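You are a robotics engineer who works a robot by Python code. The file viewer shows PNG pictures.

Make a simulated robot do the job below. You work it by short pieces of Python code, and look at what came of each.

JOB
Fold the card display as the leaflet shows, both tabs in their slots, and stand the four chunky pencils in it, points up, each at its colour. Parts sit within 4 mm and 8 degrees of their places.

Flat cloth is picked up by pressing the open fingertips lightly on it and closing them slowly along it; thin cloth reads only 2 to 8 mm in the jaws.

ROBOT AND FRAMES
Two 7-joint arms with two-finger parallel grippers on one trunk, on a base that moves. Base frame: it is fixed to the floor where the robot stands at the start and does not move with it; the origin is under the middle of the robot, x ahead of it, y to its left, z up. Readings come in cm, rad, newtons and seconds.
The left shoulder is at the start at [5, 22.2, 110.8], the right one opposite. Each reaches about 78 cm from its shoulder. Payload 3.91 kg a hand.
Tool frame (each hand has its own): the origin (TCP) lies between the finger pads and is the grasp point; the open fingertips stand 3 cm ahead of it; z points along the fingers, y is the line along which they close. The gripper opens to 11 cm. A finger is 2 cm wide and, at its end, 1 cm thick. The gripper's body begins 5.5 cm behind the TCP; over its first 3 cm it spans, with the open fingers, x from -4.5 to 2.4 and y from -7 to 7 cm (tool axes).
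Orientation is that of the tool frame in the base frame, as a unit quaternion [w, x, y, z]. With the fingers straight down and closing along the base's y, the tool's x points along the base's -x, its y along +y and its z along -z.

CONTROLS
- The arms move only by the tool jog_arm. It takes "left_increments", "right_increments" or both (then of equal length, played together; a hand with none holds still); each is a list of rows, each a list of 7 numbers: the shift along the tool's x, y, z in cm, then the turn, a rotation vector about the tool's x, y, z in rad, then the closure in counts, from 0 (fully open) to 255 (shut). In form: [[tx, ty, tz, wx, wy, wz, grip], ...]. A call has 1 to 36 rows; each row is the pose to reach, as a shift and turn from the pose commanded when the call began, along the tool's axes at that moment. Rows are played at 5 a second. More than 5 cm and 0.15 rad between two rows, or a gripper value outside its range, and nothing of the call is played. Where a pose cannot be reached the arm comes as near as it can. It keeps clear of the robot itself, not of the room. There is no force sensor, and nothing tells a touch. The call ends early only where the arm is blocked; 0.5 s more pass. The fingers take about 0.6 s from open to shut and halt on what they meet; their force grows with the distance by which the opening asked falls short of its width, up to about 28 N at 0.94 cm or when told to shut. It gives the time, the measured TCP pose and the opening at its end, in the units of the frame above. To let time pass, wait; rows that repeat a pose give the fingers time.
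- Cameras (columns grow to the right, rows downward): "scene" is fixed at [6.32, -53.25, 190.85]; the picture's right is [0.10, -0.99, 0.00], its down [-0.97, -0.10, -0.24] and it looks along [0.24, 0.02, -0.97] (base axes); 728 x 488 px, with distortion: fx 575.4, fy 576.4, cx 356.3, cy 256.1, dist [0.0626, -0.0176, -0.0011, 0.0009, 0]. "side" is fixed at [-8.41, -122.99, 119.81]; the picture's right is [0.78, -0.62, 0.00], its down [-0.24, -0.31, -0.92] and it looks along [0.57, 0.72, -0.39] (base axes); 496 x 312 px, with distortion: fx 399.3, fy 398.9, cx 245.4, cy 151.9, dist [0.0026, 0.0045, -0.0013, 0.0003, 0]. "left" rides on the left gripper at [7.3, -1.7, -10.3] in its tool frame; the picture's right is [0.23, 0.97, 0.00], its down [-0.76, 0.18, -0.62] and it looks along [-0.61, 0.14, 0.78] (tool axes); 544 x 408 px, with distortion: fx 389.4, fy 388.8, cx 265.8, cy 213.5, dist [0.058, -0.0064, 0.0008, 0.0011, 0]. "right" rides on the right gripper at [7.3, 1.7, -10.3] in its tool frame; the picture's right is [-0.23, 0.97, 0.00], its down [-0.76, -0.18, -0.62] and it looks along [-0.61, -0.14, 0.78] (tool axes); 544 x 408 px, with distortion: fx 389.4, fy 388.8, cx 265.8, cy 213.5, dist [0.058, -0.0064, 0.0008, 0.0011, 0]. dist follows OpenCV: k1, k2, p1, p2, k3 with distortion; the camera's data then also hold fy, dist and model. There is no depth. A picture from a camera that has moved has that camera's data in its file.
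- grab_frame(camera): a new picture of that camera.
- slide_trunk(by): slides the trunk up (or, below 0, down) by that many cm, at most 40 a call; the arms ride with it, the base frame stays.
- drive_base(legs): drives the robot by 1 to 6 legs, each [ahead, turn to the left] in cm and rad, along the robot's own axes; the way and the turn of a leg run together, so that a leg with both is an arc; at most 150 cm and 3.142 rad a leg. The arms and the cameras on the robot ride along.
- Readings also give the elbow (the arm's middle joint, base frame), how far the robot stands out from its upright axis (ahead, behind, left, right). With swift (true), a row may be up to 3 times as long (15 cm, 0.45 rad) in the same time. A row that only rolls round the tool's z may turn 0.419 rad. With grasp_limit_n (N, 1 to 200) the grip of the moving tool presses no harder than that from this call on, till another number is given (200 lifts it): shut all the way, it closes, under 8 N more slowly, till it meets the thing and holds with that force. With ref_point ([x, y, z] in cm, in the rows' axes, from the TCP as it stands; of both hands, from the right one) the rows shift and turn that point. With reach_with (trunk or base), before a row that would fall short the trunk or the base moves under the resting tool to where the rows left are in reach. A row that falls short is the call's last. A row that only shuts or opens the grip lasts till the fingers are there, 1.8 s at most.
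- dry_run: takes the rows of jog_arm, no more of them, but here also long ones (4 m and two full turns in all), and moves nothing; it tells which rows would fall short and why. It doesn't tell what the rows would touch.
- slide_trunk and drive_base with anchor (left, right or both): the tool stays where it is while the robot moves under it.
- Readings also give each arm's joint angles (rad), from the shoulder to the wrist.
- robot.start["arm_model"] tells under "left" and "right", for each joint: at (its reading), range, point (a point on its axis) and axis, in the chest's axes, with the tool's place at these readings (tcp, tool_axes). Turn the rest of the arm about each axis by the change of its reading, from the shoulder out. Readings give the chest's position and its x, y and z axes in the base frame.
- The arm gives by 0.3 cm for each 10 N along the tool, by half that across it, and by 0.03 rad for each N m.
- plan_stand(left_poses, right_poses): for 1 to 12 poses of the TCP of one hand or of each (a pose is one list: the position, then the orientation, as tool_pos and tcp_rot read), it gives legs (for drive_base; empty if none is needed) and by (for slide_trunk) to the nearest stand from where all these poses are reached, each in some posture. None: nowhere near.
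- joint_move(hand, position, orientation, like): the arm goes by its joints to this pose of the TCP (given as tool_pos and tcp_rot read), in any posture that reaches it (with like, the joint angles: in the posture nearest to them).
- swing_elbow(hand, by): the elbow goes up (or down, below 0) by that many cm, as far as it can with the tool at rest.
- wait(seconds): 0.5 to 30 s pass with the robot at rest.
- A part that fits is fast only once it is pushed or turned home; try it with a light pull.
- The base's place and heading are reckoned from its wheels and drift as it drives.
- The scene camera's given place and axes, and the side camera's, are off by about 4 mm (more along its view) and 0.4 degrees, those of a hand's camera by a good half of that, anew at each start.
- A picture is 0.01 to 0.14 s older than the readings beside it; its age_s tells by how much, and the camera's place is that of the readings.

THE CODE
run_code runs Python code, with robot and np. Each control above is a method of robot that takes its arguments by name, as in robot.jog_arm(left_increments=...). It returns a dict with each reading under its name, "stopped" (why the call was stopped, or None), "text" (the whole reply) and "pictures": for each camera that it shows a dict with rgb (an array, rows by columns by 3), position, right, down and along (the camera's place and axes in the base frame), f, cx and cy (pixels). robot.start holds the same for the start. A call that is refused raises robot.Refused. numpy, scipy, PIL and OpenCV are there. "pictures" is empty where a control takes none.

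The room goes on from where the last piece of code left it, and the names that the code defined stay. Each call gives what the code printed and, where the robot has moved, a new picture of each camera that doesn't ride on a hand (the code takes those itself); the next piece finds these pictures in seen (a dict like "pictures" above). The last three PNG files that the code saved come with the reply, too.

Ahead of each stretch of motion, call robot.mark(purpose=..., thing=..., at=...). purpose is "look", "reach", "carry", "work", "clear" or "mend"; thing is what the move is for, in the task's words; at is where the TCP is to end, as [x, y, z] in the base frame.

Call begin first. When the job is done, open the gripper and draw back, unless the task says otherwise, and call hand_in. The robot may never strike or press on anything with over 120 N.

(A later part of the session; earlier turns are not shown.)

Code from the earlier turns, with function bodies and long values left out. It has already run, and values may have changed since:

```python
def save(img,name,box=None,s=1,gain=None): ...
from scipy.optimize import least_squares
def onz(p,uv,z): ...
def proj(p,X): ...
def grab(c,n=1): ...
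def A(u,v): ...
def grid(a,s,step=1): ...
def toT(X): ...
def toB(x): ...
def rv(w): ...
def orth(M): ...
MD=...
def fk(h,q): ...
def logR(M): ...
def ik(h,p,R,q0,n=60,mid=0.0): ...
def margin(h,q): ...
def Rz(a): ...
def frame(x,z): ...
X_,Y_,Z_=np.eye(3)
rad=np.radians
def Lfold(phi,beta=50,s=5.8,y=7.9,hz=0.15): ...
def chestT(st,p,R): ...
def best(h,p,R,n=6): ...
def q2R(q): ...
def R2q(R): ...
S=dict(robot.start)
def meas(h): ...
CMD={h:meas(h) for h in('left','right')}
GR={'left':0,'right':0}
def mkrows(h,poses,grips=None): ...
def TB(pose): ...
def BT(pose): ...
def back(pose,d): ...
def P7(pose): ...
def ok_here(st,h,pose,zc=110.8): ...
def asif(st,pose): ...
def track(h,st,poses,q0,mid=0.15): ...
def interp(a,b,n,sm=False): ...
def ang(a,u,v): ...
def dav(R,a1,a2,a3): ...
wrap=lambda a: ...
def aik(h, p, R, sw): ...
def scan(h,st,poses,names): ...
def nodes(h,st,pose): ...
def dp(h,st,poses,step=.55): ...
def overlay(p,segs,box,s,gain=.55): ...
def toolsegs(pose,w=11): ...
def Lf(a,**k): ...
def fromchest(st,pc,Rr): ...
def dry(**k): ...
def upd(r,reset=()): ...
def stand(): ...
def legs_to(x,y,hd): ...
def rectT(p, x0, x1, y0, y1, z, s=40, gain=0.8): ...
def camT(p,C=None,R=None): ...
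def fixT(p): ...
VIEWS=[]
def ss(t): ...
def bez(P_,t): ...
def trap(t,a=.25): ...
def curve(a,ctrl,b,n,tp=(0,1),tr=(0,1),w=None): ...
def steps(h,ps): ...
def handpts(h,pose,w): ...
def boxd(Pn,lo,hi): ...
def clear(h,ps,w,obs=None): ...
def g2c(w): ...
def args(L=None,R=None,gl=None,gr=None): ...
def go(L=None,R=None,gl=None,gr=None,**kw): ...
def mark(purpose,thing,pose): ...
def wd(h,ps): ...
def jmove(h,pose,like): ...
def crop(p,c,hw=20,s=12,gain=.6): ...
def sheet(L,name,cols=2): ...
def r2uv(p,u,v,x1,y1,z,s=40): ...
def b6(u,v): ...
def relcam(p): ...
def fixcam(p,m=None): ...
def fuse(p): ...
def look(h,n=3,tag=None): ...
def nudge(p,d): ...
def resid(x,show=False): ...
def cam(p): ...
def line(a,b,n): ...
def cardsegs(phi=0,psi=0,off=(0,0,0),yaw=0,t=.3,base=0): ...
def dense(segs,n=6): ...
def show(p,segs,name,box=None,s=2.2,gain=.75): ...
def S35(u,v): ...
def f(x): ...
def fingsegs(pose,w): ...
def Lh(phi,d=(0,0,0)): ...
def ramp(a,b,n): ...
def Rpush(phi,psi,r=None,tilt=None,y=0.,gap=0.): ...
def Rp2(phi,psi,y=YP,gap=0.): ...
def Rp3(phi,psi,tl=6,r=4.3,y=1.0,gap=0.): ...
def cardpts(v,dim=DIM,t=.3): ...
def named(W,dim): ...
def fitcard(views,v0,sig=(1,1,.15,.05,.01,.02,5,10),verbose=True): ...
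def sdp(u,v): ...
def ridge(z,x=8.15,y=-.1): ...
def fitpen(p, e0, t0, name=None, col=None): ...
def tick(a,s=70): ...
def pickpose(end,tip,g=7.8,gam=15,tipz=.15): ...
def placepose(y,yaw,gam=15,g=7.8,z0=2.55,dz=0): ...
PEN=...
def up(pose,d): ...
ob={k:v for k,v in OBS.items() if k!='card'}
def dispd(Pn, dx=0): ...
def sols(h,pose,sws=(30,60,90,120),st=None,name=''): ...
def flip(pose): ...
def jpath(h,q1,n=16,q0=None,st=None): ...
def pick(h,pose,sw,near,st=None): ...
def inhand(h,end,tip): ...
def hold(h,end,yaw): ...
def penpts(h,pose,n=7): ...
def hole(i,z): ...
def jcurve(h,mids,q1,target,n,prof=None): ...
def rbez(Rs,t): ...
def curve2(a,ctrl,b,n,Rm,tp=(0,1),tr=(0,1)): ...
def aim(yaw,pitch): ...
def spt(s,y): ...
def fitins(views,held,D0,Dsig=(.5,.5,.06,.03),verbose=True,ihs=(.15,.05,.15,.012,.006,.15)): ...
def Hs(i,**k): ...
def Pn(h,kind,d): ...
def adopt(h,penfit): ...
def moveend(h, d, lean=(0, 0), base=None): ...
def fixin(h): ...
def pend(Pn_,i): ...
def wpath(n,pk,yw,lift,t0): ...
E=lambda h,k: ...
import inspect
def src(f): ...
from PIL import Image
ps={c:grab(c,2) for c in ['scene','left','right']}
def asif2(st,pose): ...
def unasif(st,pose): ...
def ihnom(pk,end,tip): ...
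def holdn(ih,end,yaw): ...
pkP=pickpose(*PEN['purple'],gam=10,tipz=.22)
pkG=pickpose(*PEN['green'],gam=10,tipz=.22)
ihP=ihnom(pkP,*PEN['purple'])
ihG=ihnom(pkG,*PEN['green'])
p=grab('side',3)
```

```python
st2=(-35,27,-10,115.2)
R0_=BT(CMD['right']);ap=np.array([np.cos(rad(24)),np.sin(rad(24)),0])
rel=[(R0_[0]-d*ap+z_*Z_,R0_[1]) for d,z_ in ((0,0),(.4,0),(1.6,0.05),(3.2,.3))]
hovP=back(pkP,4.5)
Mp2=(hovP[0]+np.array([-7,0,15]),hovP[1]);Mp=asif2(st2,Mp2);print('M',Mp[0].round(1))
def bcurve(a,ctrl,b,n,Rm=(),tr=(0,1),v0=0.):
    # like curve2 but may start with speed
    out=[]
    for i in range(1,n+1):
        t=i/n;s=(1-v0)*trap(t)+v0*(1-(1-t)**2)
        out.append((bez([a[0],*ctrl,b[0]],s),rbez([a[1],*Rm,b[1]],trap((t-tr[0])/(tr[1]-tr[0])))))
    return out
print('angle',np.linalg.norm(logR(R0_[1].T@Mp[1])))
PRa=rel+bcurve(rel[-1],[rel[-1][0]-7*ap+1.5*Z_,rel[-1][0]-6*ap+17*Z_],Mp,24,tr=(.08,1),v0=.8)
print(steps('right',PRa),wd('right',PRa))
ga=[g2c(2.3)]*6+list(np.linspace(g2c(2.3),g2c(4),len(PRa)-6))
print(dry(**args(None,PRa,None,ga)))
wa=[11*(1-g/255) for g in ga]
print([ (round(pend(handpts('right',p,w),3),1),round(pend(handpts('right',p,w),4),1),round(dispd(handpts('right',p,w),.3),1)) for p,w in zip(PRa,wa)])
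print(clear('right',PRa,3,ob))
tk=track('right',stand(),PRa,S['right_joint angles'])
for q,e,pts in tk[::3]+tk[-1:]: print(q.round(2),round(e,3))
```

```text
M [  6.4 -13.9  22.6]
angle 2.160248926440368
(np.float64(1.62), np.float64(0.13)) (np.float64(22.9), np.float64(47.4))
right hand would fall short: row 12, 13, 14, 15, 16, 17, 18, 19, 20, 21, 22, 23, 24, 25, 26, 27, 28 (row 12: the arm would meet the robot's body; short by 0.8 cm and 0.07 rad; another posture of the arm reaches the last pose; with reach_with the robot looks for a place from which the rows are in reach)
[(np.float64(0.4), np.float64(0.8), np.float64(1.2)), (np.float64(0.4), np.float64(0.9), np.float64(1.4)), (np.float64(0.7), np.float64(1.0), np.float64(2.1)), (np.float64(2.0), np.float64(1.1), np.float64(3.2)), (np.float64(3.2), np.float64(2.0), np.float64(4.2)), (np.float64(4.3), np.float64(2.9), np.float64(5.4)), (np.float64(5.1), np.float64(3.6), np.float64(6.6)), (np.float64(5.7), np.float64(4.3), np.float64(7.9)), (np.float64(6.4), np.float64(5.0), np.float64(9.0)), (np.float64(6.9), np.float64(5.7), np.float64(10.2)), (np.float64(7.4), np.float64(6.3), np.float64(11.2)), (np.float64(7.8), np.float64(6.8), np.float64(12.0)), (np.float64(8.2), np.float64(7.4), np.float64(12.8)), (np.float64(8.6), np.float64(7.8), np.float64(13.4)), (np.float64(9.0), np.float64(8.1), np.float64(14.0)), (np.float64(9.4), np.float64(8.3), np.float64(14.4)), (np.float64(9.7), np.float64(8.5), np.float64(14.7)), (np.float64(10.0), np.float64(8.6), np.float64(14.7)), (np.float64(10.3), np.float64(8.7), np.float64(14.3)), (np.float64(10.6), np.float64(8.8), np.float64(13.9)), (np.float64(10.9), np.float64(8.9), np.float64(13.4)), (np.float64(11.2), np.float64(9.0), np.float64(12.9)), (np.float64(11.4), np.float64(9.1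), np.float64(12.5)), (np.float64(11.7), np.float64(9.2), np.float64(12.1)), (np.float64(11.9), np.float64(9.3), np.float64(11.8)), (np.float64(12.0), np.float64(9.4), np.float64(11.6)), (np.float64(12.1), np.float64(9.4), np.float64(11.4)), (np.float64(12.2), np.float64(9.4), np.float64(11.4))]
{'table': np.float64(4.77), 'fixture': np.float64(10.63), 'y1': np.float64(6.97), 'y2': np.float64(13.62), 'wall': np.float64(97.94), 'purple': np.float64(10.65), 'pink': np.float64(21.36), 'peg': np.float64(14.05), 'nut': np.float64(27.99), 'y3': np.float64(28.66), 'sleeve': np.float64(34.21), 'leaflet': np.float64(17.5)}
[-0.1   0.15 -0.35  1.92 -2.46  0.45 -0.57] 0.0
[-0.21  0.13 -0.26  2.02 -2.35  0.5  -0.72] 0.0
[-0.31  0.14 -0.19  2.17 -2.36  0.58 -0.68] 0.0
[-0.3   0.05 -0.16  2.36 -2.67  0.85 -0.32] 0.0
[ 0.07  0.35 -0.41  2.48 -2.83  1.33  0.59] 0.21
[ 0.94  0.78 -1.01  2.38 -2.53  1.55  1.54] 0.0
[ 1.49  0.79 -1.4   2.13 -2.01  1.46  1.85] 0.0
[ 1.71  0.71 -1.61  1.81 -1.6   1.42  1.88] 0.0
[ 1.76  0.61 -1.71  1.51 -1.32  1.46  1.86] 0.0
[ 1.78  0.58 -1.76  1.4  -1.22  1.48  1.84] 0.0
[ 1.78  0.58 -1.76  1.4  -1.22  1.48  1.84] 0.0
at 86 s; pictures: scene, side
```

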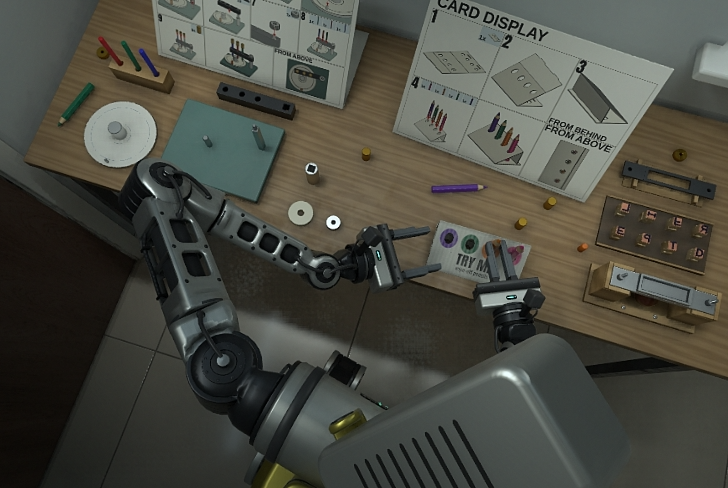

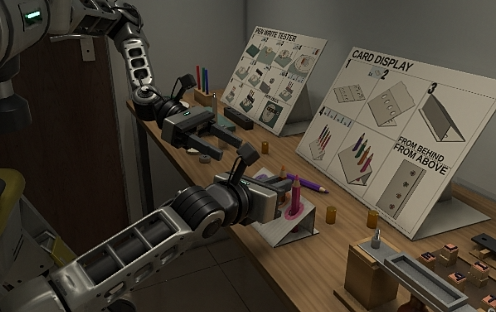

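```python
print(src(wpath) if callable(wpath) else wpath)
print(MD['right']['rg'])
sols('right',hovP,(40,60,80,100),st2,'hov')
sols('right',holdn(ihP,hole(1,6),20),(0,20,40,60,80,100),st2,'place')
sols('left',back(pkG,4.5),(40,60,80,100),st2,'hov')
sols('left',holdn(ihG,hole(2,6),-50),(20,40,60,80,100),st2,'place')
```

```text
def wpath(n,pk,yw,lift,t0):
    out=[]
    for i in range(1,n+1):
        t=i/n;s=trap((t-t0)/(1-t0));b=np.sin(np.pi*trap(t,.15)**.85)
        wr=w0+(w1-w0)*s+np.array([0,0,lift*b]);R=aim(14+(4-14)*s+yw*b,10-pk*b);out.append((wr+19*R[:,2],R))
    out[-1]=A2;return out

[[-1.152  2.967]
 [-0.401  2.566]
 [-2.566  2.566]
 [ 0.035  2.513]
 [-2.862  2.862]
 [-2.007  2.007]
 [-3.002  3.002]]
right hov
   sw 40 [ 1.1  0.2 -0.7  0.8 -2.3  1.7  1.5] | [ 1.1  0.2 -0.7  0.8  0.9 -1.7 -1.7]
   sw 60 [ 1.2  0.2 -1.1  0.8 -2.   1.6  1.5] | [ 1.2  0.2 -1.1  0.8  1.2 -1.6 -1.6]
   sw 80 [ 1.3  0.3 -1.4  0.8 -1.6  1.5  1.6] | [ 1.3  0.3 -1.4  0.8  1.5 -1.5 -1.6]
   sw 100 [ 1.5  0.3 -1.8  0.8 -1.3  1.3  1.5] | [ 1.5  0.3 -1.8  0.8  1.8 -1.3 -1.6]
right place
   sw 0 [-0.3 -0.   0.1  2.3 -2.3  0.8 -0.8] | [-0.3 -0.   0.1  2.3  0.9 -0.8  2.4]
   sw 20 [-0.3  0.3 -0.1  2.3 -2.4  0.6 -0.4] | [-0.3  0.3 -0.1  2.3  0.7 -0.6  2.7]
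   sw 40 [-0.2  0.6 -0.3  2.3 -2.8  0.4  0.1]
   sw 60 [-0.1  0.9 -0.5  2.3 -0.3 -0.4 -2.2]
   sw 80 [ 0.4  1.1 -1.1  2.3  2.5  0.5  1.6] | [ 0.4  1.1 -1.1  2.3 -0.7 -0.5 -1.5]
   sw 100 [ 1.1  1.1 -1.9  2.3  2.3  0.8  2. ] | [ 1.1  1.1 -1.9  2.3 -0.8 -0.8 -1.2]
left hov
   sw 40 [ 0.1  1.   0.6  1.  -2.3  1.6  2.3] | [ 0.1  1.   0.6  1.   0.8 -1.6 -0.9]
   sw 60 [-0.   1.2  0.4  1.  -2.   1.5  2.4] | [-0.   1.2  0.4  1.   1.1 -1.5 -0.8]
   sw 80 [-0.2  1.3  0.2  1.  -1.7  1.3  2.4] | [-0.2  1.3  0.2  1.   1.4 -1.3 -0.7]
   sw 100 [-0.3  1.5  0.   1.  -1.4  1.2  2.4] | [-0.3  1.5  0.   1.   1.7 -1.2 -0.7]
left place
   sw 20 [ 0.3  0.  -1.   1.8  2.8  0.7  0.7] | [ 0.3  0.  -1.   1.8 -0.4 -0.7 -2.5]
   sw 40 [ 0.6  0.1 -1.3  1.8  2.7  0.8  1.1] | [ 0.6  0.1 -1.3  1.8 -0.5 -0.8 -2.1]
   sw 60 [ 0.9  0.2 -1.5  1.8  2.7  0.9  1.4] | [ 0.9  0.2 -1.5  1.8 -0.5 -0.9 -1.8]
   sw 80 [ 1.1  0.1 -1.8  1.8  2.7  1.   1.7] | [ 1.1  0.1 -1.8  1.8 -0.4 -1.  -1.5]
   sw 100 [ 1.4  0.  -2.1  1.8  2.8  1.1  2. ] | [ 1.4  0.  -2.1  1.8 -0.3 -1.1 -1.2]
at 86 s; pictures: none, as the robot has not moved
```

```python
qh=pick('right',hovP,70,[1.3,.3,-1.3,.8,-1.7,1.5,1.6],st2)
rel=[(R0_[0]-d*ap+z_*Z_,R0_[1]) for d,z_ in ((0,0),(.4,0),(1.5,0.1),(2.8,.6))]
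qr=track('right',stand(),rel,S['right_joint angles'],0)[-1][0];print(qr.round(2),qh.round(2))
for s in np.linspace(0,1,11):
    q=qr+s*(qh-qr);x,Rr,pts,_=fk('right',q);p1=fromchest(stand(),x,Rr);p2=fromchest(st2,x,Rr)
    print(round(s,1),p1[0].round(1),p2[0].round(1),'z',p1[1][:,2].round(2),'x',p1[1][:,0].round(2),'wrist',(p1[0]-19*p1[1][:,2]).round(1))
```

```text
[-0.14  0.3  -0.4   2.02 -2.56  0.39 -0.36] [ 1.24  0.27 -1.23  0.82 -1.79  1.53  1.54]
0.0 [ 1.3 -4.1  8.8] [ 6.7 13.4  8.9] z [ 0.9   0.4  -0.17] x [0.16 0.07 0.98] wrist [-15.8 -11.7  12.2]
0.1 [ 3.3 -1.5  6.3] [ 8.6 16.1  6.3] z [ 0.82  0.49 -0.29] x [ 0.36 -0.06  0.93] wrist [-12.4 -10.8  11.7]
0.2 [4.9 0.6 4. ] [10.1 18.2  4. ] z [ 0.73  0.55 -0.4 ] x [ 0.55 -0.14  0.82] wrist [ -9.  -10.   11.5]
0.3 [6.2 1.8 2. ] [11.3 19.5  2. ] z [ 0.62  0.59 -0.51] x [ 0.73 -0.19  0.66] wrist [-5.7 -9.4 11.7]
0.4 [7.2 2.1 0.4] [12.4 19.9  0.5] z [ 0.51  0.59 -0.62] x [ 0.85 -0.23  0.47] wrist [-2.4 -9.2 12.3]
0.5 [ 8.3  1.3 -0.6] [13.4 19.1 -0.6] z [ 0.39  0.56 -0.73] x [ 0.92 -0.3   0.27] wrist [ 0.8 -9.4 13.2]
0.6 [ 9.3 -0.4 -0.9] [14.6 17.4 -0.9] z [ 0.29  0.5  -0.82] x [ 0.92 -0.39  0.08] wrist [  3.9 -10.   14.6]
0.7 [10.4 -3.1 -0.4] [15.8 14.8 -0.3] z [ 0.19  0.42 -0.89] x [ 0.85 -0.52 -0.07] wrist [  6.9 -11.1  16.5]
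0.8 [11.5 -6.4  1.2] [17.  11.5  1.2] z [ 0.1   0.33 -0.94] x [ 0.72 -0.67 -0.16] wrist [  9.7 -12.7  19. ]
0.9 [ 12.6 -10.2   3.9] [18.1  7.7  3.9] z [ 0.02  0.24 -0.97] x [ 0.54 -0.82 -0.2 ] wrist [ 12.2 -14.8  22.3]
1.0 [ 13.4 -14.1   7.6] [19.1  3.8  7.7] z [-0.05  0.17 -0.98] x [ 0.3  -0.94 -0.17] wrist [ 14.4 -17.3  26.3]
at 86 s; pictures: none, as the robot has not moved
```

```python
def jR(s): return fromchest(stand(),*fk('right',qr+s*(qh-qr))[:2])[1]
def wcurve(a,wctrl,b,n,Rm=(),tr=(0,1),tp=(0,1),v0=0.):
    wa_=a[0]-19*a[1][:,2];wb_=b[0]-19*b[1][:,2];out=[]
    for i in range(1,n+1):
        t=i/n;tt_=np.clip((t-tp[0])/(tp[1]-tp[0]),0,1);s=(1-v0)*trap(tt_)+v0*(1-(1-tt_)**2)
        R=rbez([a[1],*Rm,b[1]],trap((t-tr[0])/(tr[1]-tr[0])));out.append((bez([wa_,*wctrl,wb_],s)+19*R[:,2],R))
    return out
Mp=(np.array([7,-9,20.]),jR(.72))
wr0=rel[-1][0]-19*rel[-1][1][:,2]
PRa=rel+wcurve(rel[-1],[wr0+np.array([-2.5,-1,8]),wr0+np.array([3,-2,22])],Mp,16,Rm=[jR(.36)],tr=(.1,1),v0=.5)
ga=[g2c(2.3)]*6+list(np.linspace(g2c(2.3),g2c(4),len(PRa)-6));wa=[11*(1-g/255) for g in ga]
print(steps('right',PRa),wd('right',PRa))
print(dry(**args(None,PRa,None,ga)))
for p,w in zip(PRa,wa): hp_=handpts('right',p,w);print(p[0].round(1),'%.1f %.1f %.1f'%(pend(hp_,3),pend(hp_,4),dispd(hp_,.3)))
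tk=track('right',stand(),PRa,S['right_joint angles'])
for q,e,pts in tk[::3]+tk[-1:]: print(q.round(2),round(e,3))
# later, as from stand 2
liftP=up(pkP,12);plP=holdn(ihP,hole(1,6),20);inP=holdn(ihP,hole(1,0),20)
seq=PRa[3::2]+[asif2(st2,p) for p in (hovP,pkP,liftP)]
print(dry(**args(None,seq)))
mid=(np.array([10,4,19.]),unasif(st2,(np.zeros(3),jR(.55)))[1]);mid2=(np.array([4,5,16.]),unasif(st2,(np.zeros(3),jR(.2)))[1])
print(dry(**args(None,seq+[asif2(st2,p) for p in (mid,mid2,plP,inP)])),len(seq))
```

```text
(np.float64(1.94), np.float64(0.154)) (np.float64(28.4), np.float64(43.7))
every row is in reach
[ 3.9 -3.   8.2] 0.4 0.8 1.2
[ 3.5 -3.2  8.2] 0.4 0.9 1.4
[ 2.5 -3.6  8.3] 0.6 1.0 2.1
[ 1.3 -4.1  8.8] 1.7 1.0 3.2
[ 0.9 -4.3 10.5] 2.1 1.1 4.8
[ 0.7 -4.5 12.4] 2.6 1.4 6.4
[ 0.7 -4.7 14.2] 2.9 1.7 7.8
[ 0.8 -4.8 15.7] 3.6 2.4 8.9
[ 1.1 -4.8 16.9] 4.1 3.0 9.5
[ 1.4 -4.9 17.7] 4.4 3.3 9.8
[ 1.8 -5.1 18.4] 4.7 3.5 10.0
[ 2.4 -5.3 19. ] 5.0 3.6 10.1
[ 3.2 -5.7 19.5] 5.3 3.8 10.2
[ 3.9 -6.1 19.8] 5.6 3.8 9.9
[ 4.7 -6.7 20. ] 5.9 3.9 9.6
[ 5.5 -7.3 20.1] 6.4 4.1 9.4
[ 6.2 -8.  20.1] 6.7 4.4 9.2
[ 6.6 -8.5 20. ] 6.9 4.7 9.2
[ 6.9 -8.9 20. ] 7.1 4.8 9.2
[ 7. -9. 20.] 7.1 4.9 9.1
[-0.1   0.15 -0.35  1.92 -2.46  0.45 -0.57] 0.0
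[-0.2   0.12 -0.26  2.02 -2.37  0.51 -0.7 ] 0.0
[-0.17  0.1  -0.22  2.2  -2.52  0.74 -0.48] 0.0
[ 0.12  0.29 -0.32  2.27 -2.57  1.12  0.2 ] 0.0
[ 0.61  0.6  -0.61  2.13 -2.25  1.27  0.85] 0.0
[ 1.08  0.69 -0.98  1.85 -1.82  1.29  1.17] 0.0
[ 1.37  0.67 -1.3   1.62 -1.52  1.31  1.28] 0.0
[ 1.42  0.67 -1.36  1.6  -1.47  1.29  1.28] 0.0
every row is in reach
every row is in reach 12
at 86 s; pictures: scene, side
```

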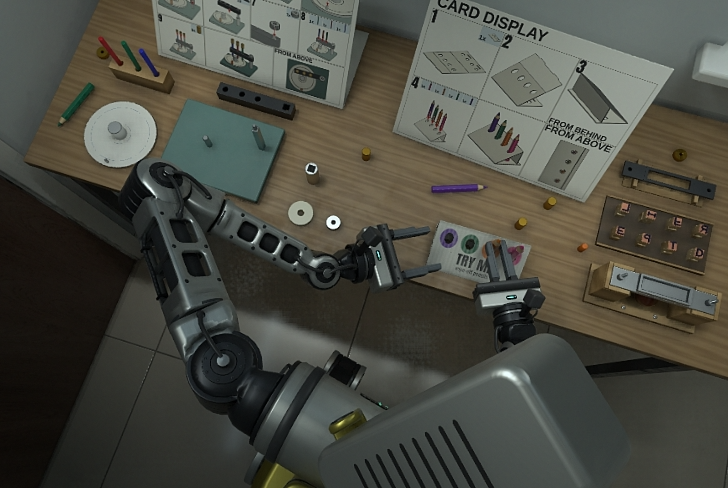

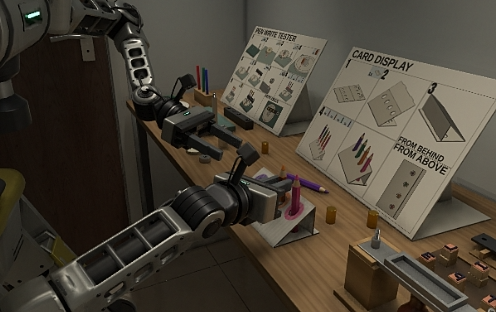

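```python
rel=[(R0_[0]-d*ap+z_*Z_,R0_[1]) for d,z_ in ((0,0),(.4,0),(1.5,0.05),(2.8,.3),(3.7,1.1))]
wr0=rel[-1][0]-19*rel[-1][1][:,2]
PRa=rel+wcurve(rel[-1],[wr0+np.array([-2,-1,8]),wr0+np.array([3,-2,22])],Mp,18,Rm=[jR(.36)],tr=(.1,1),v0=.5)
ga=[g2c(2.3)]*9+list(np.linspace(g2c(2.3),g2c(4),len(PRa)-9));wa=[11*(1-g/255) for g in ga]
print(steps('right',PRa),wd('right',PRa),[round(float(pend(handpts('right',p,w),4)),1) for p,w in zip(PRa,wa)])
d_=dry(**args(None,PRa,None,ga));print(d_)
if d_.startswith('every') and steps('right',PRa)[1]<.149:
    mark('clear','orange pencil',Mp)
    r=go(None,PRa,None,ga)
    pl=look('left');pr=look('right')
    save(pl['rgb'],'left.png',s=2,gain=.8);save(pr['rgb'],'right.png',s=2,gain=.8)
```

```text
(np.float64(1.7), np.float64(0.137)) (np.float64(27.7), np.float64(43.7)) [0.8, 0.9, 1.0, 1.0, 1.4, 1.6, 1.9, 2.2, 2.8, 3.4, 3.8, 4.0, 4.1, 4.2, 4.3, 4.3, 4.3, 4.3, 4.4, 4.6, 4.8, 4.8, 4.9]
every row is in reach
right at [ 7.08 -9.07 19.96] err [ 0.08 -0.07 -0.04] rot err [-0.001  0.001 -0.   ] w 3.94 q [0.892, 0.309, -0.485, 1.597, -2.073, 1.881, 1.164] elbow [-19. -25.  21.]
right joints allow a turn about the tool's z of [1.92, -4.189]
t 90.8 chest [-5.73, -54.76, 115.17]
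at 91 s; pictures: scene, side, left.png, right.png
```

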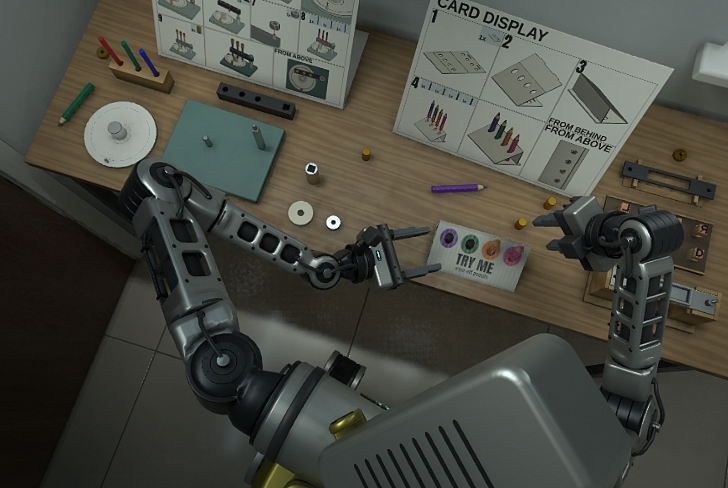

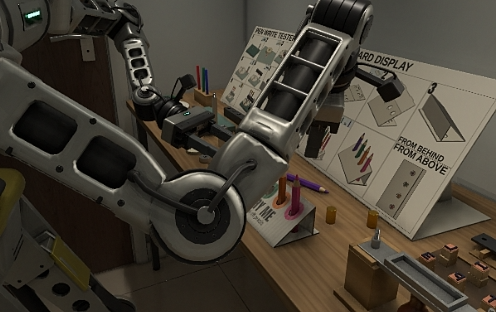

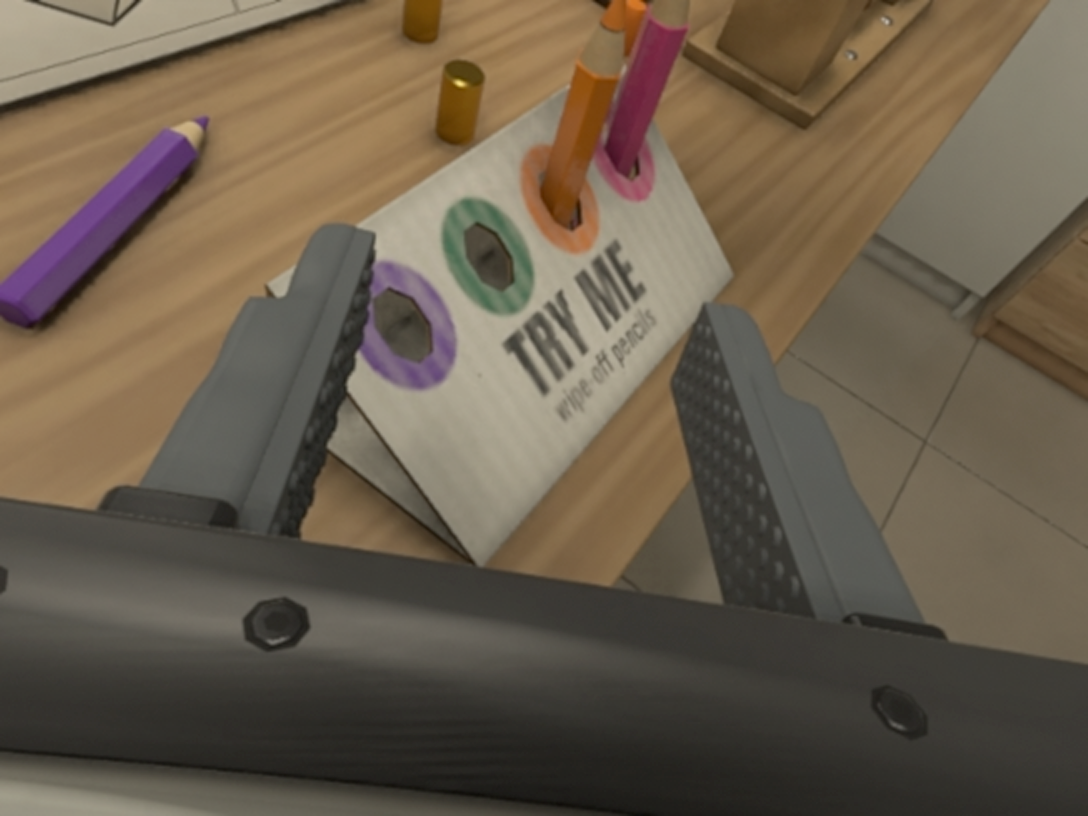

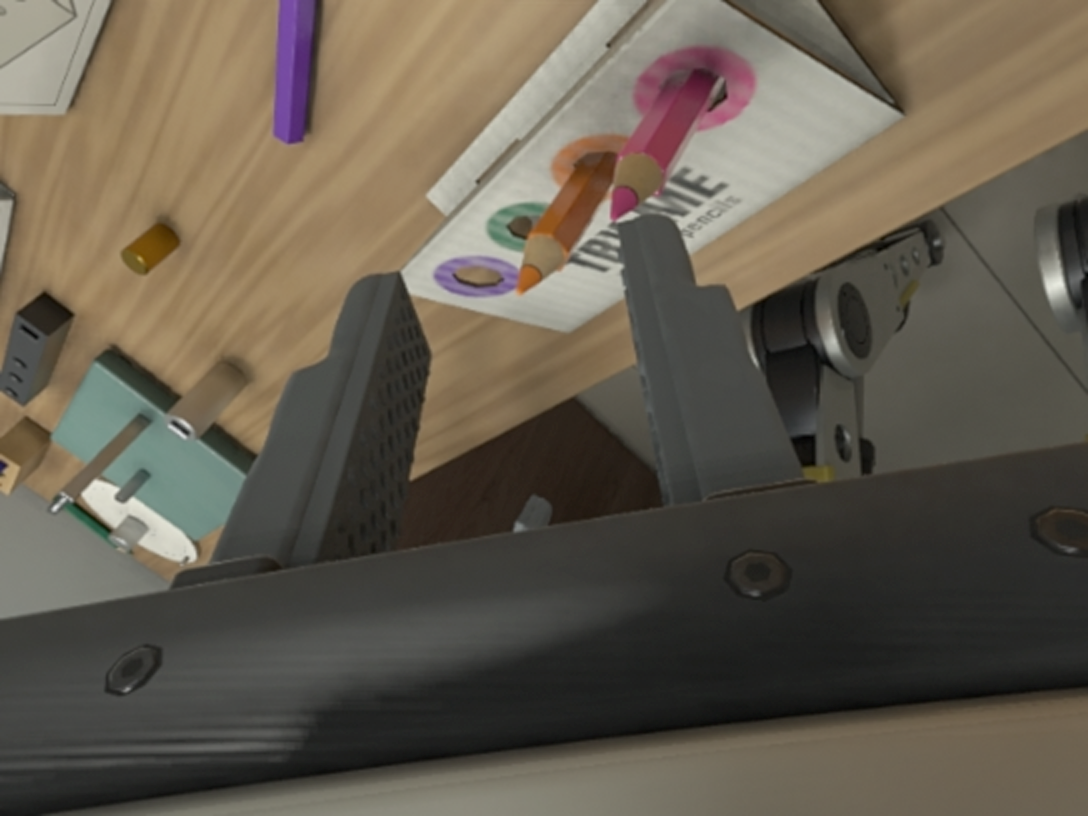

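```python
hovG=back(pkG,4.5);L2=unasif(st2,BT(CMD['left']));print(L2[0].round(1))
qL=np.array(S['left_joint angles']);qg=pick('left',hovG,80,[-.2,1.3,.2,1,1.4,-1.3,-.7],st2)
for s in np.linspace(0,1,11):
    q=qL+s*(qg-qL);x,Rr,pts,_=fk('left',q);p2=fromchest(st2,x,Rr)
    print(round(s,1),p2[0].round(1),'z',p2[1][:,2].round(2),'x',p2[1][:,0].round(2),'wrist',(p2[0]-19*p2[1][:,2]).round(1),'elbow',fromchest(st2,pts[3],Rr)[0].round(0))
print(hovG[0].round(1),hovG[1].round(2), np.linalg.norm(logR(L2[1].T@hovG[1])))
```

```text
[ 4.3 29.  12. ]
0.0 [ 4.4 29.  12. ] z [ 0.54 -0.79 -0.29] x [ 0.16 -0.24  0.96] wrist [-5.8 44.  17.5] elbow [-6. 69. 32.]
0.1 [12.2 33.2 10.9] z [ 0.74 -0.6  -0.31] x [ 0.34 -0.08  0.94] wrist [-1.9 44.5 16.9] elbow [-7. 70. 30.]
0.2 [18.4 39.8  9.6] z [ 0.86 -0.35 -0.37] x [0.44 0.15 0.89] wrist [ 2.  46.3 16.6] elbow [-8. 70. 29.]
0.3 [22.5 48.1  8. ] z [ 0.89 -0.07 -0.45] x [0.44 0.41 0.8 ] wrist [ 5.6 49.5 16.6] elbow [-10.  71.  28.]
0.4 [24.  57.3  6.2] z [ 0.81  0.17 -0.56] x [0.33 0.65 0.69] wrist [ 8.6 54.  16.8] elbow [-12.  72.  27.]
0.5 [23.1 66.3  4.6] z [ 0.66  0.35 -0.67] x [0.12 0.82 0.55] wrist [10.6 59.6 17.3] elbow [-13.  73.  27.]
0.6 [20.3 74.2  3.4] z [ 0.46  0.43 -0.77] x [-0.15  0.9   0.41] wrist [11.5 66.  18.2] elbow [-15.  74.  27.]
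0.7 [16.5 80.4  3. ] z [ 0.28  0.41 -0.87] x [-0.44  0.86  0.27] wrist [11.2 72.6 19.5] elbow [-17.  74.  27.]
0.8 [12.7 85.   3.5] z [ 0.15  0.3  -0.94] x [-0.69  0.71  0.12] wrist [ 9.8 79.3 21.4] elbow [-18.  75.  28.]
0.9 [ 9.5 88.1  5. ] z [ 0.11  0.14 -0.98] x [-0.87  0.49 -0.03] wrist [ 7.4 85.5 23.7] elbow [-19.  76.  29.]
1.0 [ 7.4 90.2  7.7] z [ 0.17 -0.04 -0.98] x [-0.96  0.23 -0.17] wrist [ 4.2 91.  26.4] elbow [-20.  76.  30.]
[ 7.4 90.2  7.7] [[-0.96  0.24  0.17]
 [ 0.23  0.97 -0.04]
 [-0.17  0.   -0.98]] 2.5937512198307724
at 91 s; pictures: none, as the robot has not moved
```

```python
ob.pop('pink',None)
ob.update({'rod':((12.5,47.5,0),(15.5,50.5,11.5)),'plate':((1,44,0),(20,66,1.5)),'pin':((8,55,0),(11,59,4.5)),'disc':((-1,69.5,0),(15,85.5,.6)),'hub':((5,76,0),(9,80,3.5)),'pens':((19,74,0),(24,90,13.5)),'frame':((-8,97,-80),(-1.5,110,200)),'handle':((-27,92,20),(-13,100,28))})
def jRL(s): return fromchest(st2,*fk('left',qL+s*(qg-qL))[:2])[1]
w0_=L2[0]-19*L2[1][:,2];w1_=hovG[0]-19*hovG[1][:,2]
PLg=wcurve(L2,[w0_+np.array([2,8,13]),w1_+np.array([-2,-12,10])],hovG,26,Rm=[jRL(.33),jRL(.66)],tr=(0,.95))
a_=[L2]+PLg;print(max(np.linalg.norm(x[0]-y[0]) for x,y in zip(a_,a_[1:])),max(np.linalg.norm(logR(x[1].T@y[1])) for x,y in zip(a_,a_[1:])))
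for p in PLg[1::2]: print(p[0].round(1),p[1][:,2].round(2))
print({k:float(v) for k,v in clear('left',PLg+[pkG],4,ob).items()})
sq=[asif2(st2,p) for p in PLg[1::2]+[pkG,up(pkG,3)]]
print(dry(**args(sq)))
plG=holdn(ihG,hole(2,6),-50);inG=holdn(ihG,hole(2,0),-50)
print(dry(**args(sq+[asif2(st2,p) for p in PLg[::-1][3:-3:3]+[up(plG,3),plG,inG]])))
```

```text
4.971200057414773 0.20630743457286382
[ 5.2 29.9 12.7] [ 0.58 -0.76 -0.29]
[ 7.6 33.1 14.4] [ 0.69 -0.67 -0.29]
[10.9 39.6 16.6] [ 0.82 -0.47 -0.32]
[13.4 49.  18.4] [ 0.9  -0.2  -0.38]
[14.  58.7 19. ] [ 0.87  0.05 -0.48]
[13.  67.8 18.5] [ 0.76  0.24 -0.6 ]
[11.1 75.4 17.2] [ 0.59  0.34 -0.73]
[ 8.9 81.1 15.4] [ 0.41  0.35 -0.84]
[ 7.1 84.9 13.3] [ 0.26  0.26 -0.93]
[ 6.6 87.3 11.2] [ 0.18  0.12 -0.98]
[ 6.9 88.8  9.3] [ 0.17  0.01 -0.99]
[ 7.3 89.7  8.1] [ 0.17 -0.04 -0.99]
[ 7.4 90.2  7.7] [ 0.17 -0.04 -0.98]
{'table': 0.1, 'fixture': 46.42, 'y1': 33.01, 'y2': 39.05, 'wall': 2.12, 'purple': 19.12, 'peg': 44.76, 'nut': 8.36, 'y3': 11.54, 'sleeve': 6.22, 'rod': 3.68, 'plate': 10.42, 'pin': 11.62, 'disc': 1.23, 'hub': 6.24, 'pens': 4.69, 'frame': 3.14, 'handle': 8.75, 'leaflet': 17.9}
left hand would fall short: row 10, 11, 12, 13, 14, 15 (row 10: the arm is stretched; short by 1.8 cm and 3.019 rad; another posture of the arm reaches the last pose; with reach_with the robot looks for a place from which the rows are in reach)
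left hand would fall short: row 10, 11, 12, 13, 14, 15, 16, 17, 18 (row 10: the arm is stretched; short by 1.8 cm and 3.019 rad; another posture of the arm reaches the last pose; with reach_with the robot looks for a place from which the rows are in reach)
at 91 s; pictures: scene, side
```

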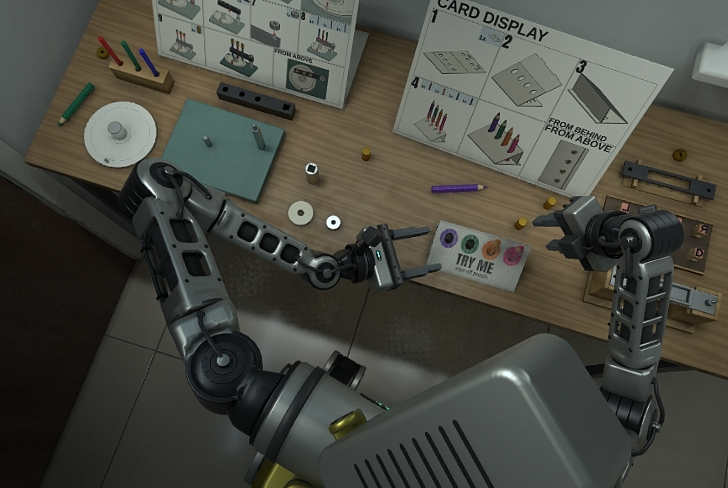

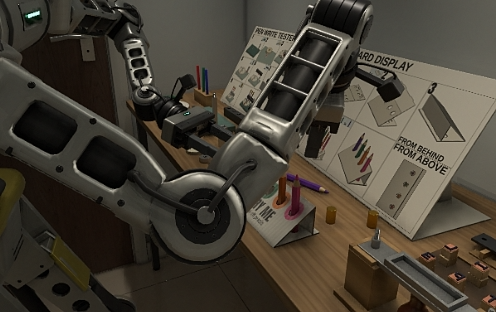

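```python
def mkrows(h,poses,grips=None):
    p0,R0m=CMD[h];out=[];prev=np.zeros(3)
    for i,(p,R) in enumerate(poses):
        g=GR[h] if grips is None else (grips[i] if hasattr(grips,'__len__') else grips)
        w=logR(R0m.T@R);n_=np.linalg.norm(w)
        if n_>1e-6:
            w2=w*(1-2*np.pi/n_)
            if np.linalg.norm(w2-prev)<np.linalg.norm(w-prev): w=w2
        prev=w
        out.append([*map(float,R0m.T@(p-p0)),*map(float,w),float(g)])
    return out
print(dry(**args(sq)))
print(dry(**args(sq+[asif2(st2,p) for p in PLg[::-1][3:-3:3]+[up(plG,3),plG,inG]])))
print(legs_to(-35,27,-10))
```

```text
every row is in reach
every row is in reach
[[0, 1.48667060612091], [16.839575410324333, 0], [0, -1.4519385540062233]]
at 91 s; pictures: scene, side
```

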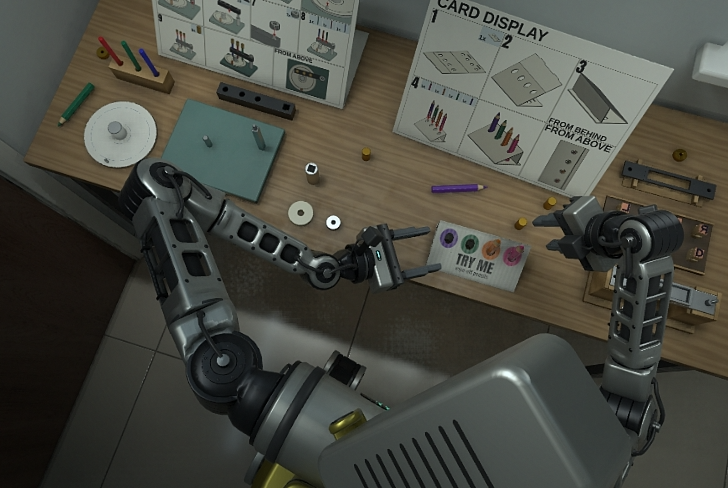

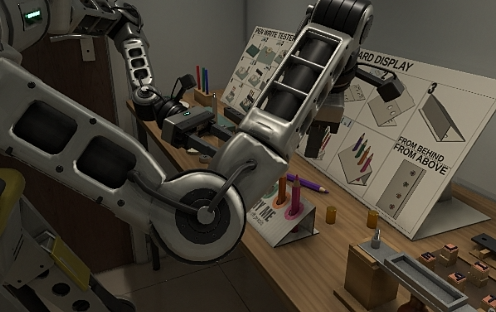

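```python
mark('reach','green and purple pencils',L2)
r=robot.drive_base(legs=legs_to(-35,27,-10));upd(r,('left','right'))
print(r['text'][:1500]);print(stand())
pl=look('left');pr=look('right')
save(pl['rgb'],'left.png',s=2,gain=.8);save(pr['rgb'],'right.png',s=2,gain=.8)
```

```text
time: 99.4
left_tool_pos: [41.07, -45.57, 89.85]
left_tcp_rot: [0.327, 0.671, -0.442, 0.497]
left_grip_width: 6.02
left_joint angles: [1.323, 1.011, -2.152, 2.257, -0.822, -0.63, -1.157]
left_elbow: [38.53, -4.44, 110.04]
right_tool_pos: [45.19, -66.98, 97.95]
right_tcp_rot: [-0.222, 0.906, -0.359, 0.038]
right_grip_width: 3.94
right_joint angles: [0.888, 0.311, -0.485, 1.6, -2.072, 1.88, 1.164]
right_elbow: [17.83, -78.64, 98.48]
trunk travel left (down, up): [-39.4, 8.9]
robot x, y, heading: [2.07, -40.16, -0.364]
stands out: [57.9, 29.3, 53.3, 37.2]
chest position: [1.87, -40.19, 115.19]
chest axes: [[0.9355, -0.3534, 0.0], [0.3534, 0.9355, -0.0001], [0.0001, 0.0001, 1.0]]
(np.float64(-35.34), np.float64(26.68), np.float64(-9.15), np.float64(115.19))
at 99 s; pictures: scene, side, left.png, right.png
```

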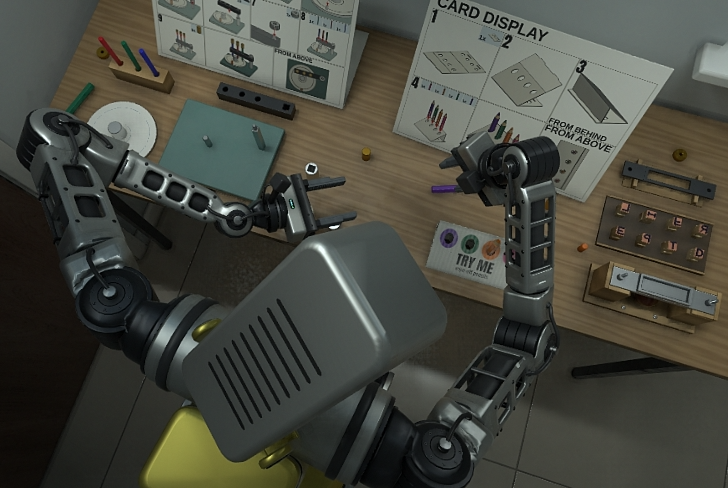

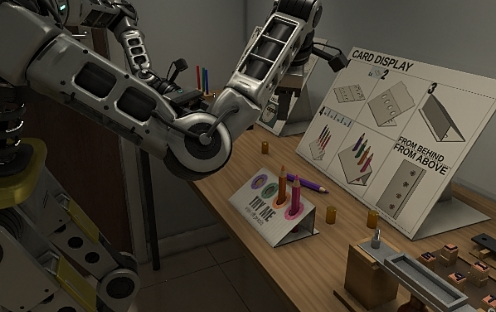

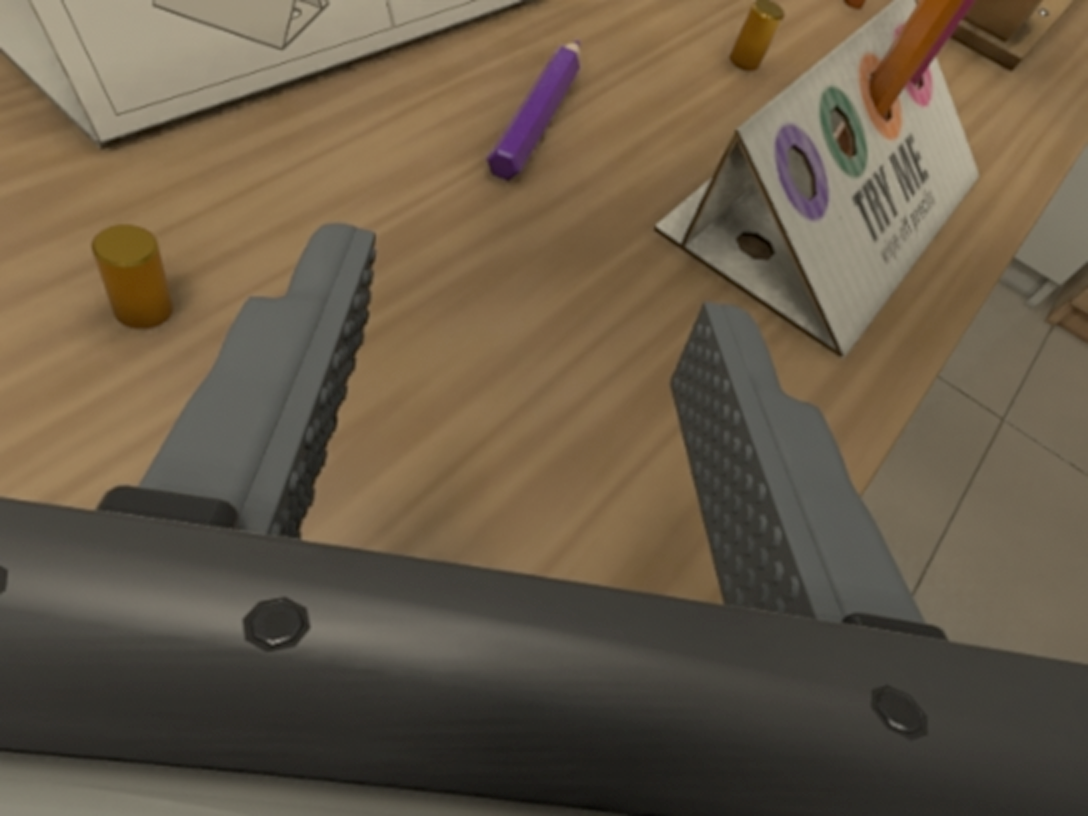

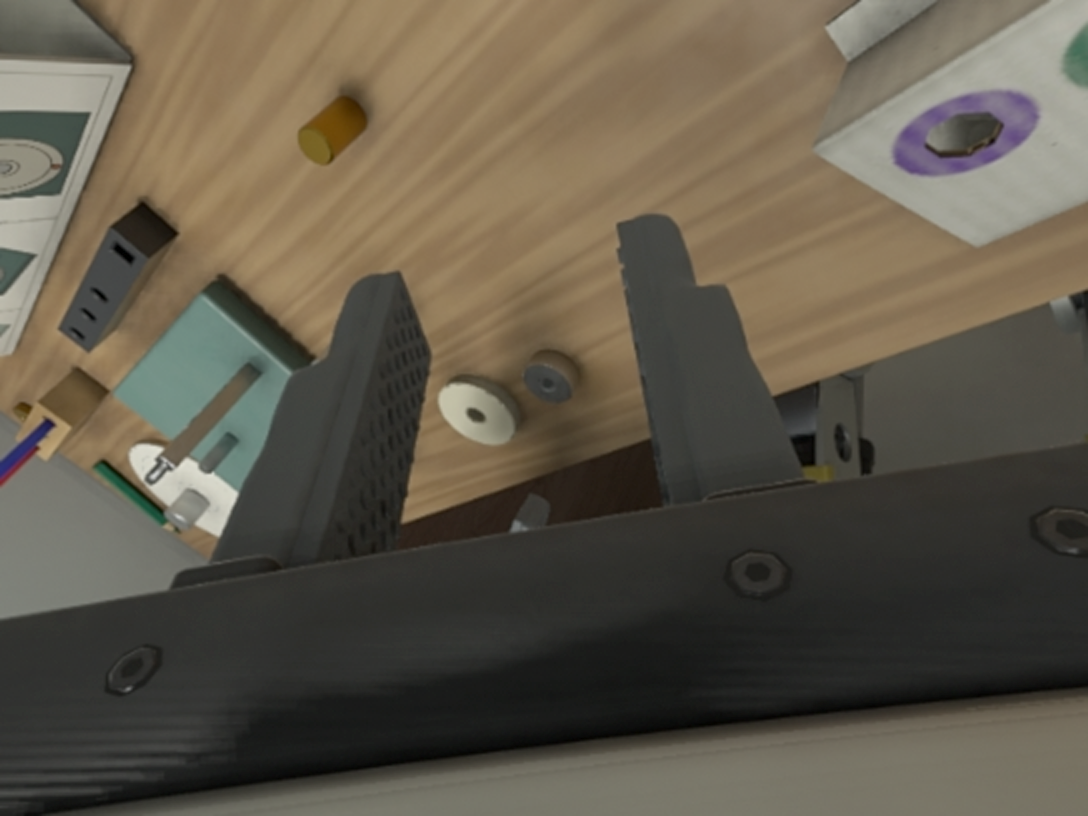

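```python
vl0,vr0,vl1,vr1=VIEWS[-4:]
sheet([crop(vl1,(369,66),15,12),crop(vl1,(420,176),15,12),crop(vl1,(489,87),15,12),crop(vl1,(328,113),15,12),crop(vl1,(51,72),15,12),crop(vl1,(289,22),15,12),
       crop(vr1,(407,75),15,12),crop(vr1,(488,122),15,12),crop(vr1,(413,13),15,12)],'a.png',3)
sheet([crop(vl0,(133,142),15,12),crop(vl0,(240,282),15,12),crop(vl0,(366,137),15,12),crop(vl0,(104,59),15,12),
       crop(vr0,(200,136),15,12),crop(vr0,(285,165),15,12),crop(vr0,(451,57),15,12),crop(vr0,(213,97),15,12),crop(vr0,(33,56),15,12)],'b.png',3)
```

```text
at 99 s; pictures: a.png, b.png
```

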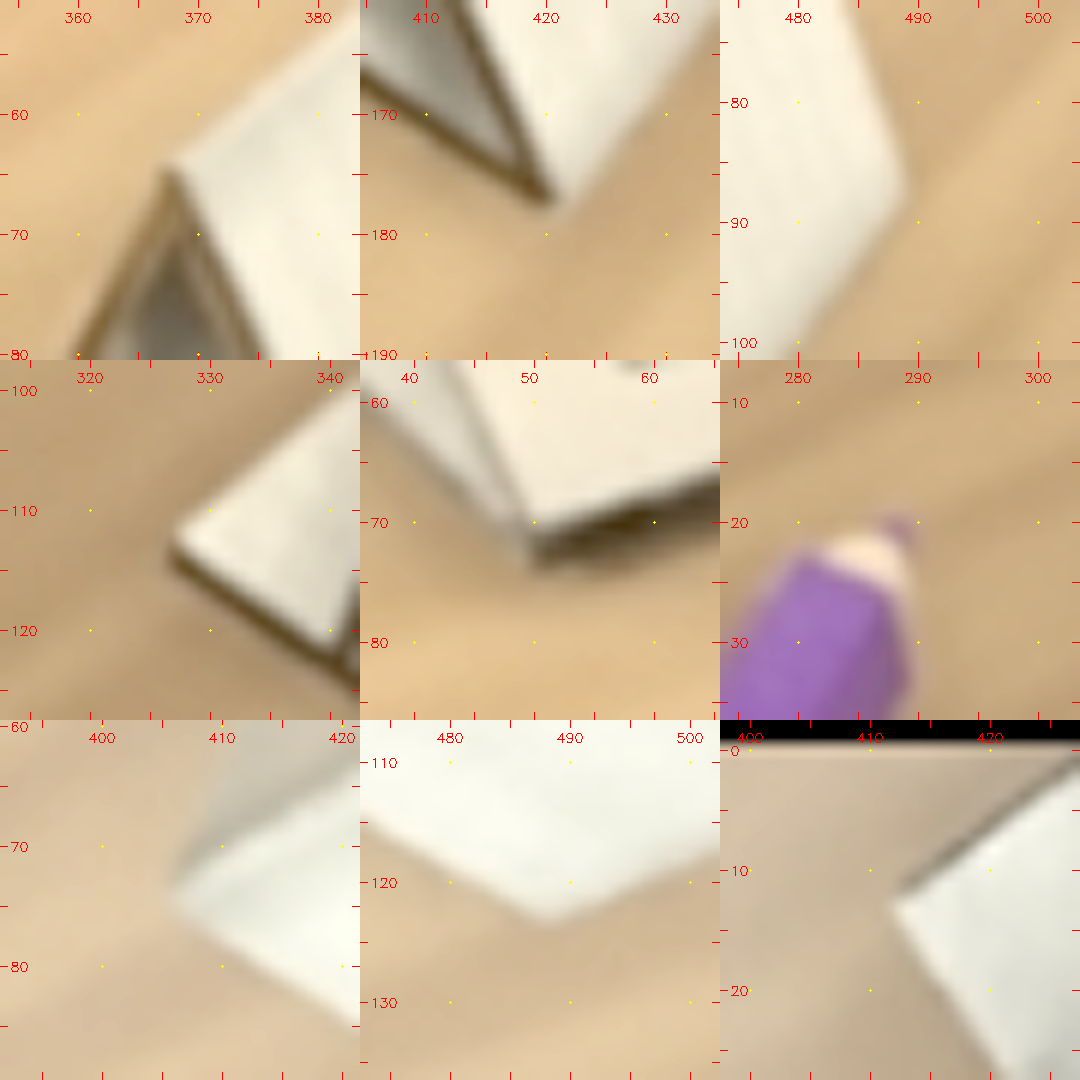

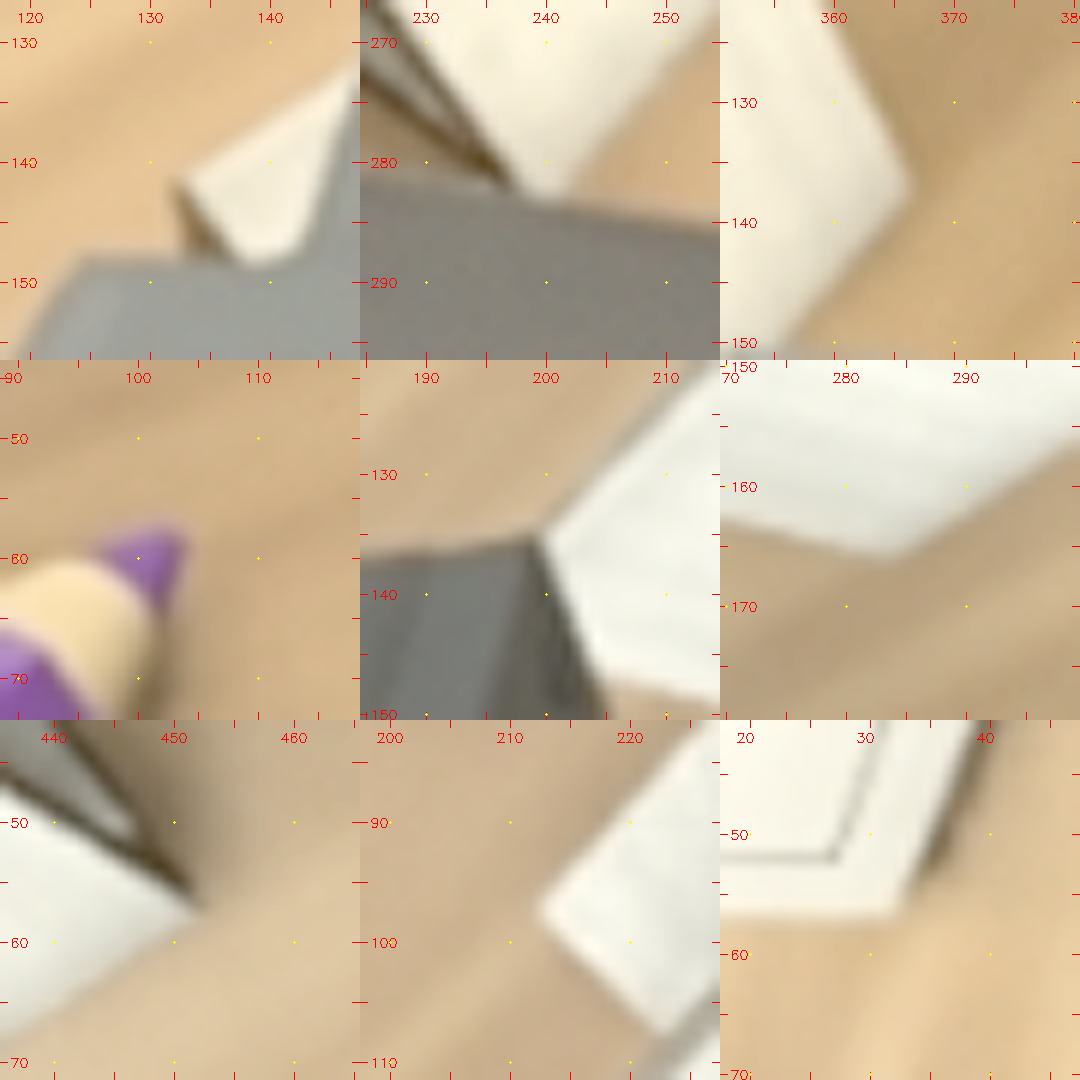

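```python
M_={'ridgeL':(6.2,{'l0':(132.8,141),'r0':(199,135.5),'l1':(368,64),'r1':(405.3,74)}),
'frontL':(.25,{'r0':(284.3,166.5),'l1':(421.3,178),'r1':(488.2,123.8)}),
'frontR':(.25,{'l0':(366.6,137),'r0':(452.3,57.5),'l1':(489.5,87)}),
'baseL':(.2,{'r0':(212,97.3),'l1':(326.6,112.3),'r1':(411.8,12.8)}),
'leaf':(.4,{'r0':(32.5,57),'l1':(49.8,70.8)}),
'ptip':(.7,{'l0':(103.3,58.3),'l1':(288.6,20.2)})}
cs={'l0':cam(vl0),'r0':cam(vr0),'l1':cam(vl1),'r1':cam(vr1)}
for k,(z_,o) in M_.items(): print(k,{v:onz(cs[v],uv,z_).round(2).tolist() for v,uv in o.items()})
def fdr(x):
    r=[]
    for i,(k,(z_,o)) in enumerate(M_.items()):
        X=x[3+3*i:6+3*i];r.append((X[2]-z_)/.15)
        for v,uv in o.items():
            Y=X if v[1]=='0' else Rz(x[2])@X+np.r_[x[:2],0]
            r+=list(proj(cs[v],Y)[0]-uv)
    return np.array(r)
x0=np.r_[0,0,0,np.concatenate([onz(cs[list(o)[0]],list(o.values())[0],z_) for z_,o in M_.values()])]
so=least_squares(fdr,x0);print(so.x[:3].round(4),so.x[3:].reshape(-1,3).round(2),so.fun.round(1));drift=so.x[:3]
```

```text
ridgeL {'l0': [8.29, 9.16, 6.2], 'r0': [8.53, 7.54, 6.2], 'l1': [8.33, 9.57, 6.2], 'r1': [8.48, 9.25, 6.2]}
frontL {'r0': [-0.03, 9.07, 0.25], 'l1': [0.07, 9.16, 0.25], 'r1': [-0.03, 9.25, 0.25]}
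frontR {'l0': [0.22, -9.14, 0.25], 'r0': [0.21, -8.98, 0.25], 'l1': [0.24, -9.27, 0.25]}
baseL {'r0': [9.76, 9.28, 0.2], 'l1': [9.83, 9.09, 0.2], 'r1': [9.68, 9.39, 0.2]}
leaf {'r0': [26.06, 23.95, 0.4], 'l1': [26.12, 23.83, 0.4]}
ptip {'l0': [19.95, 1.31, 0.7], 'l1': [20.04, 1.41, 0.7]}
[-0.049  0.368  0.001] [[ 8.49  8.89  5.87]
 [ 0.09  8.88  0.33]
 [ 0.24 -9.04  0.4 ]
 [ 9.78  8.97  0.38]
 [25.95 23.57  0.58]
 [19.94  1.3   0.76]] [-2.2  1.5 -0.2 -4.8  5.  -1.1  1.6  1.3 -2.1  0.5  0.1 -1.   0.6  0.2 -0.4  0.   1.  -0.  -0.8  0.2  0.1 -0.5  1.3  1.2  0.5 -0.9  0.1  0.4 -0.3  0.2  1.2
  0.1 -0.5 -0.1  0.4  0.4  0.1 -0.7 -0.2  1.1]
at 99 s; pictures: none, as the robot has not moved
```

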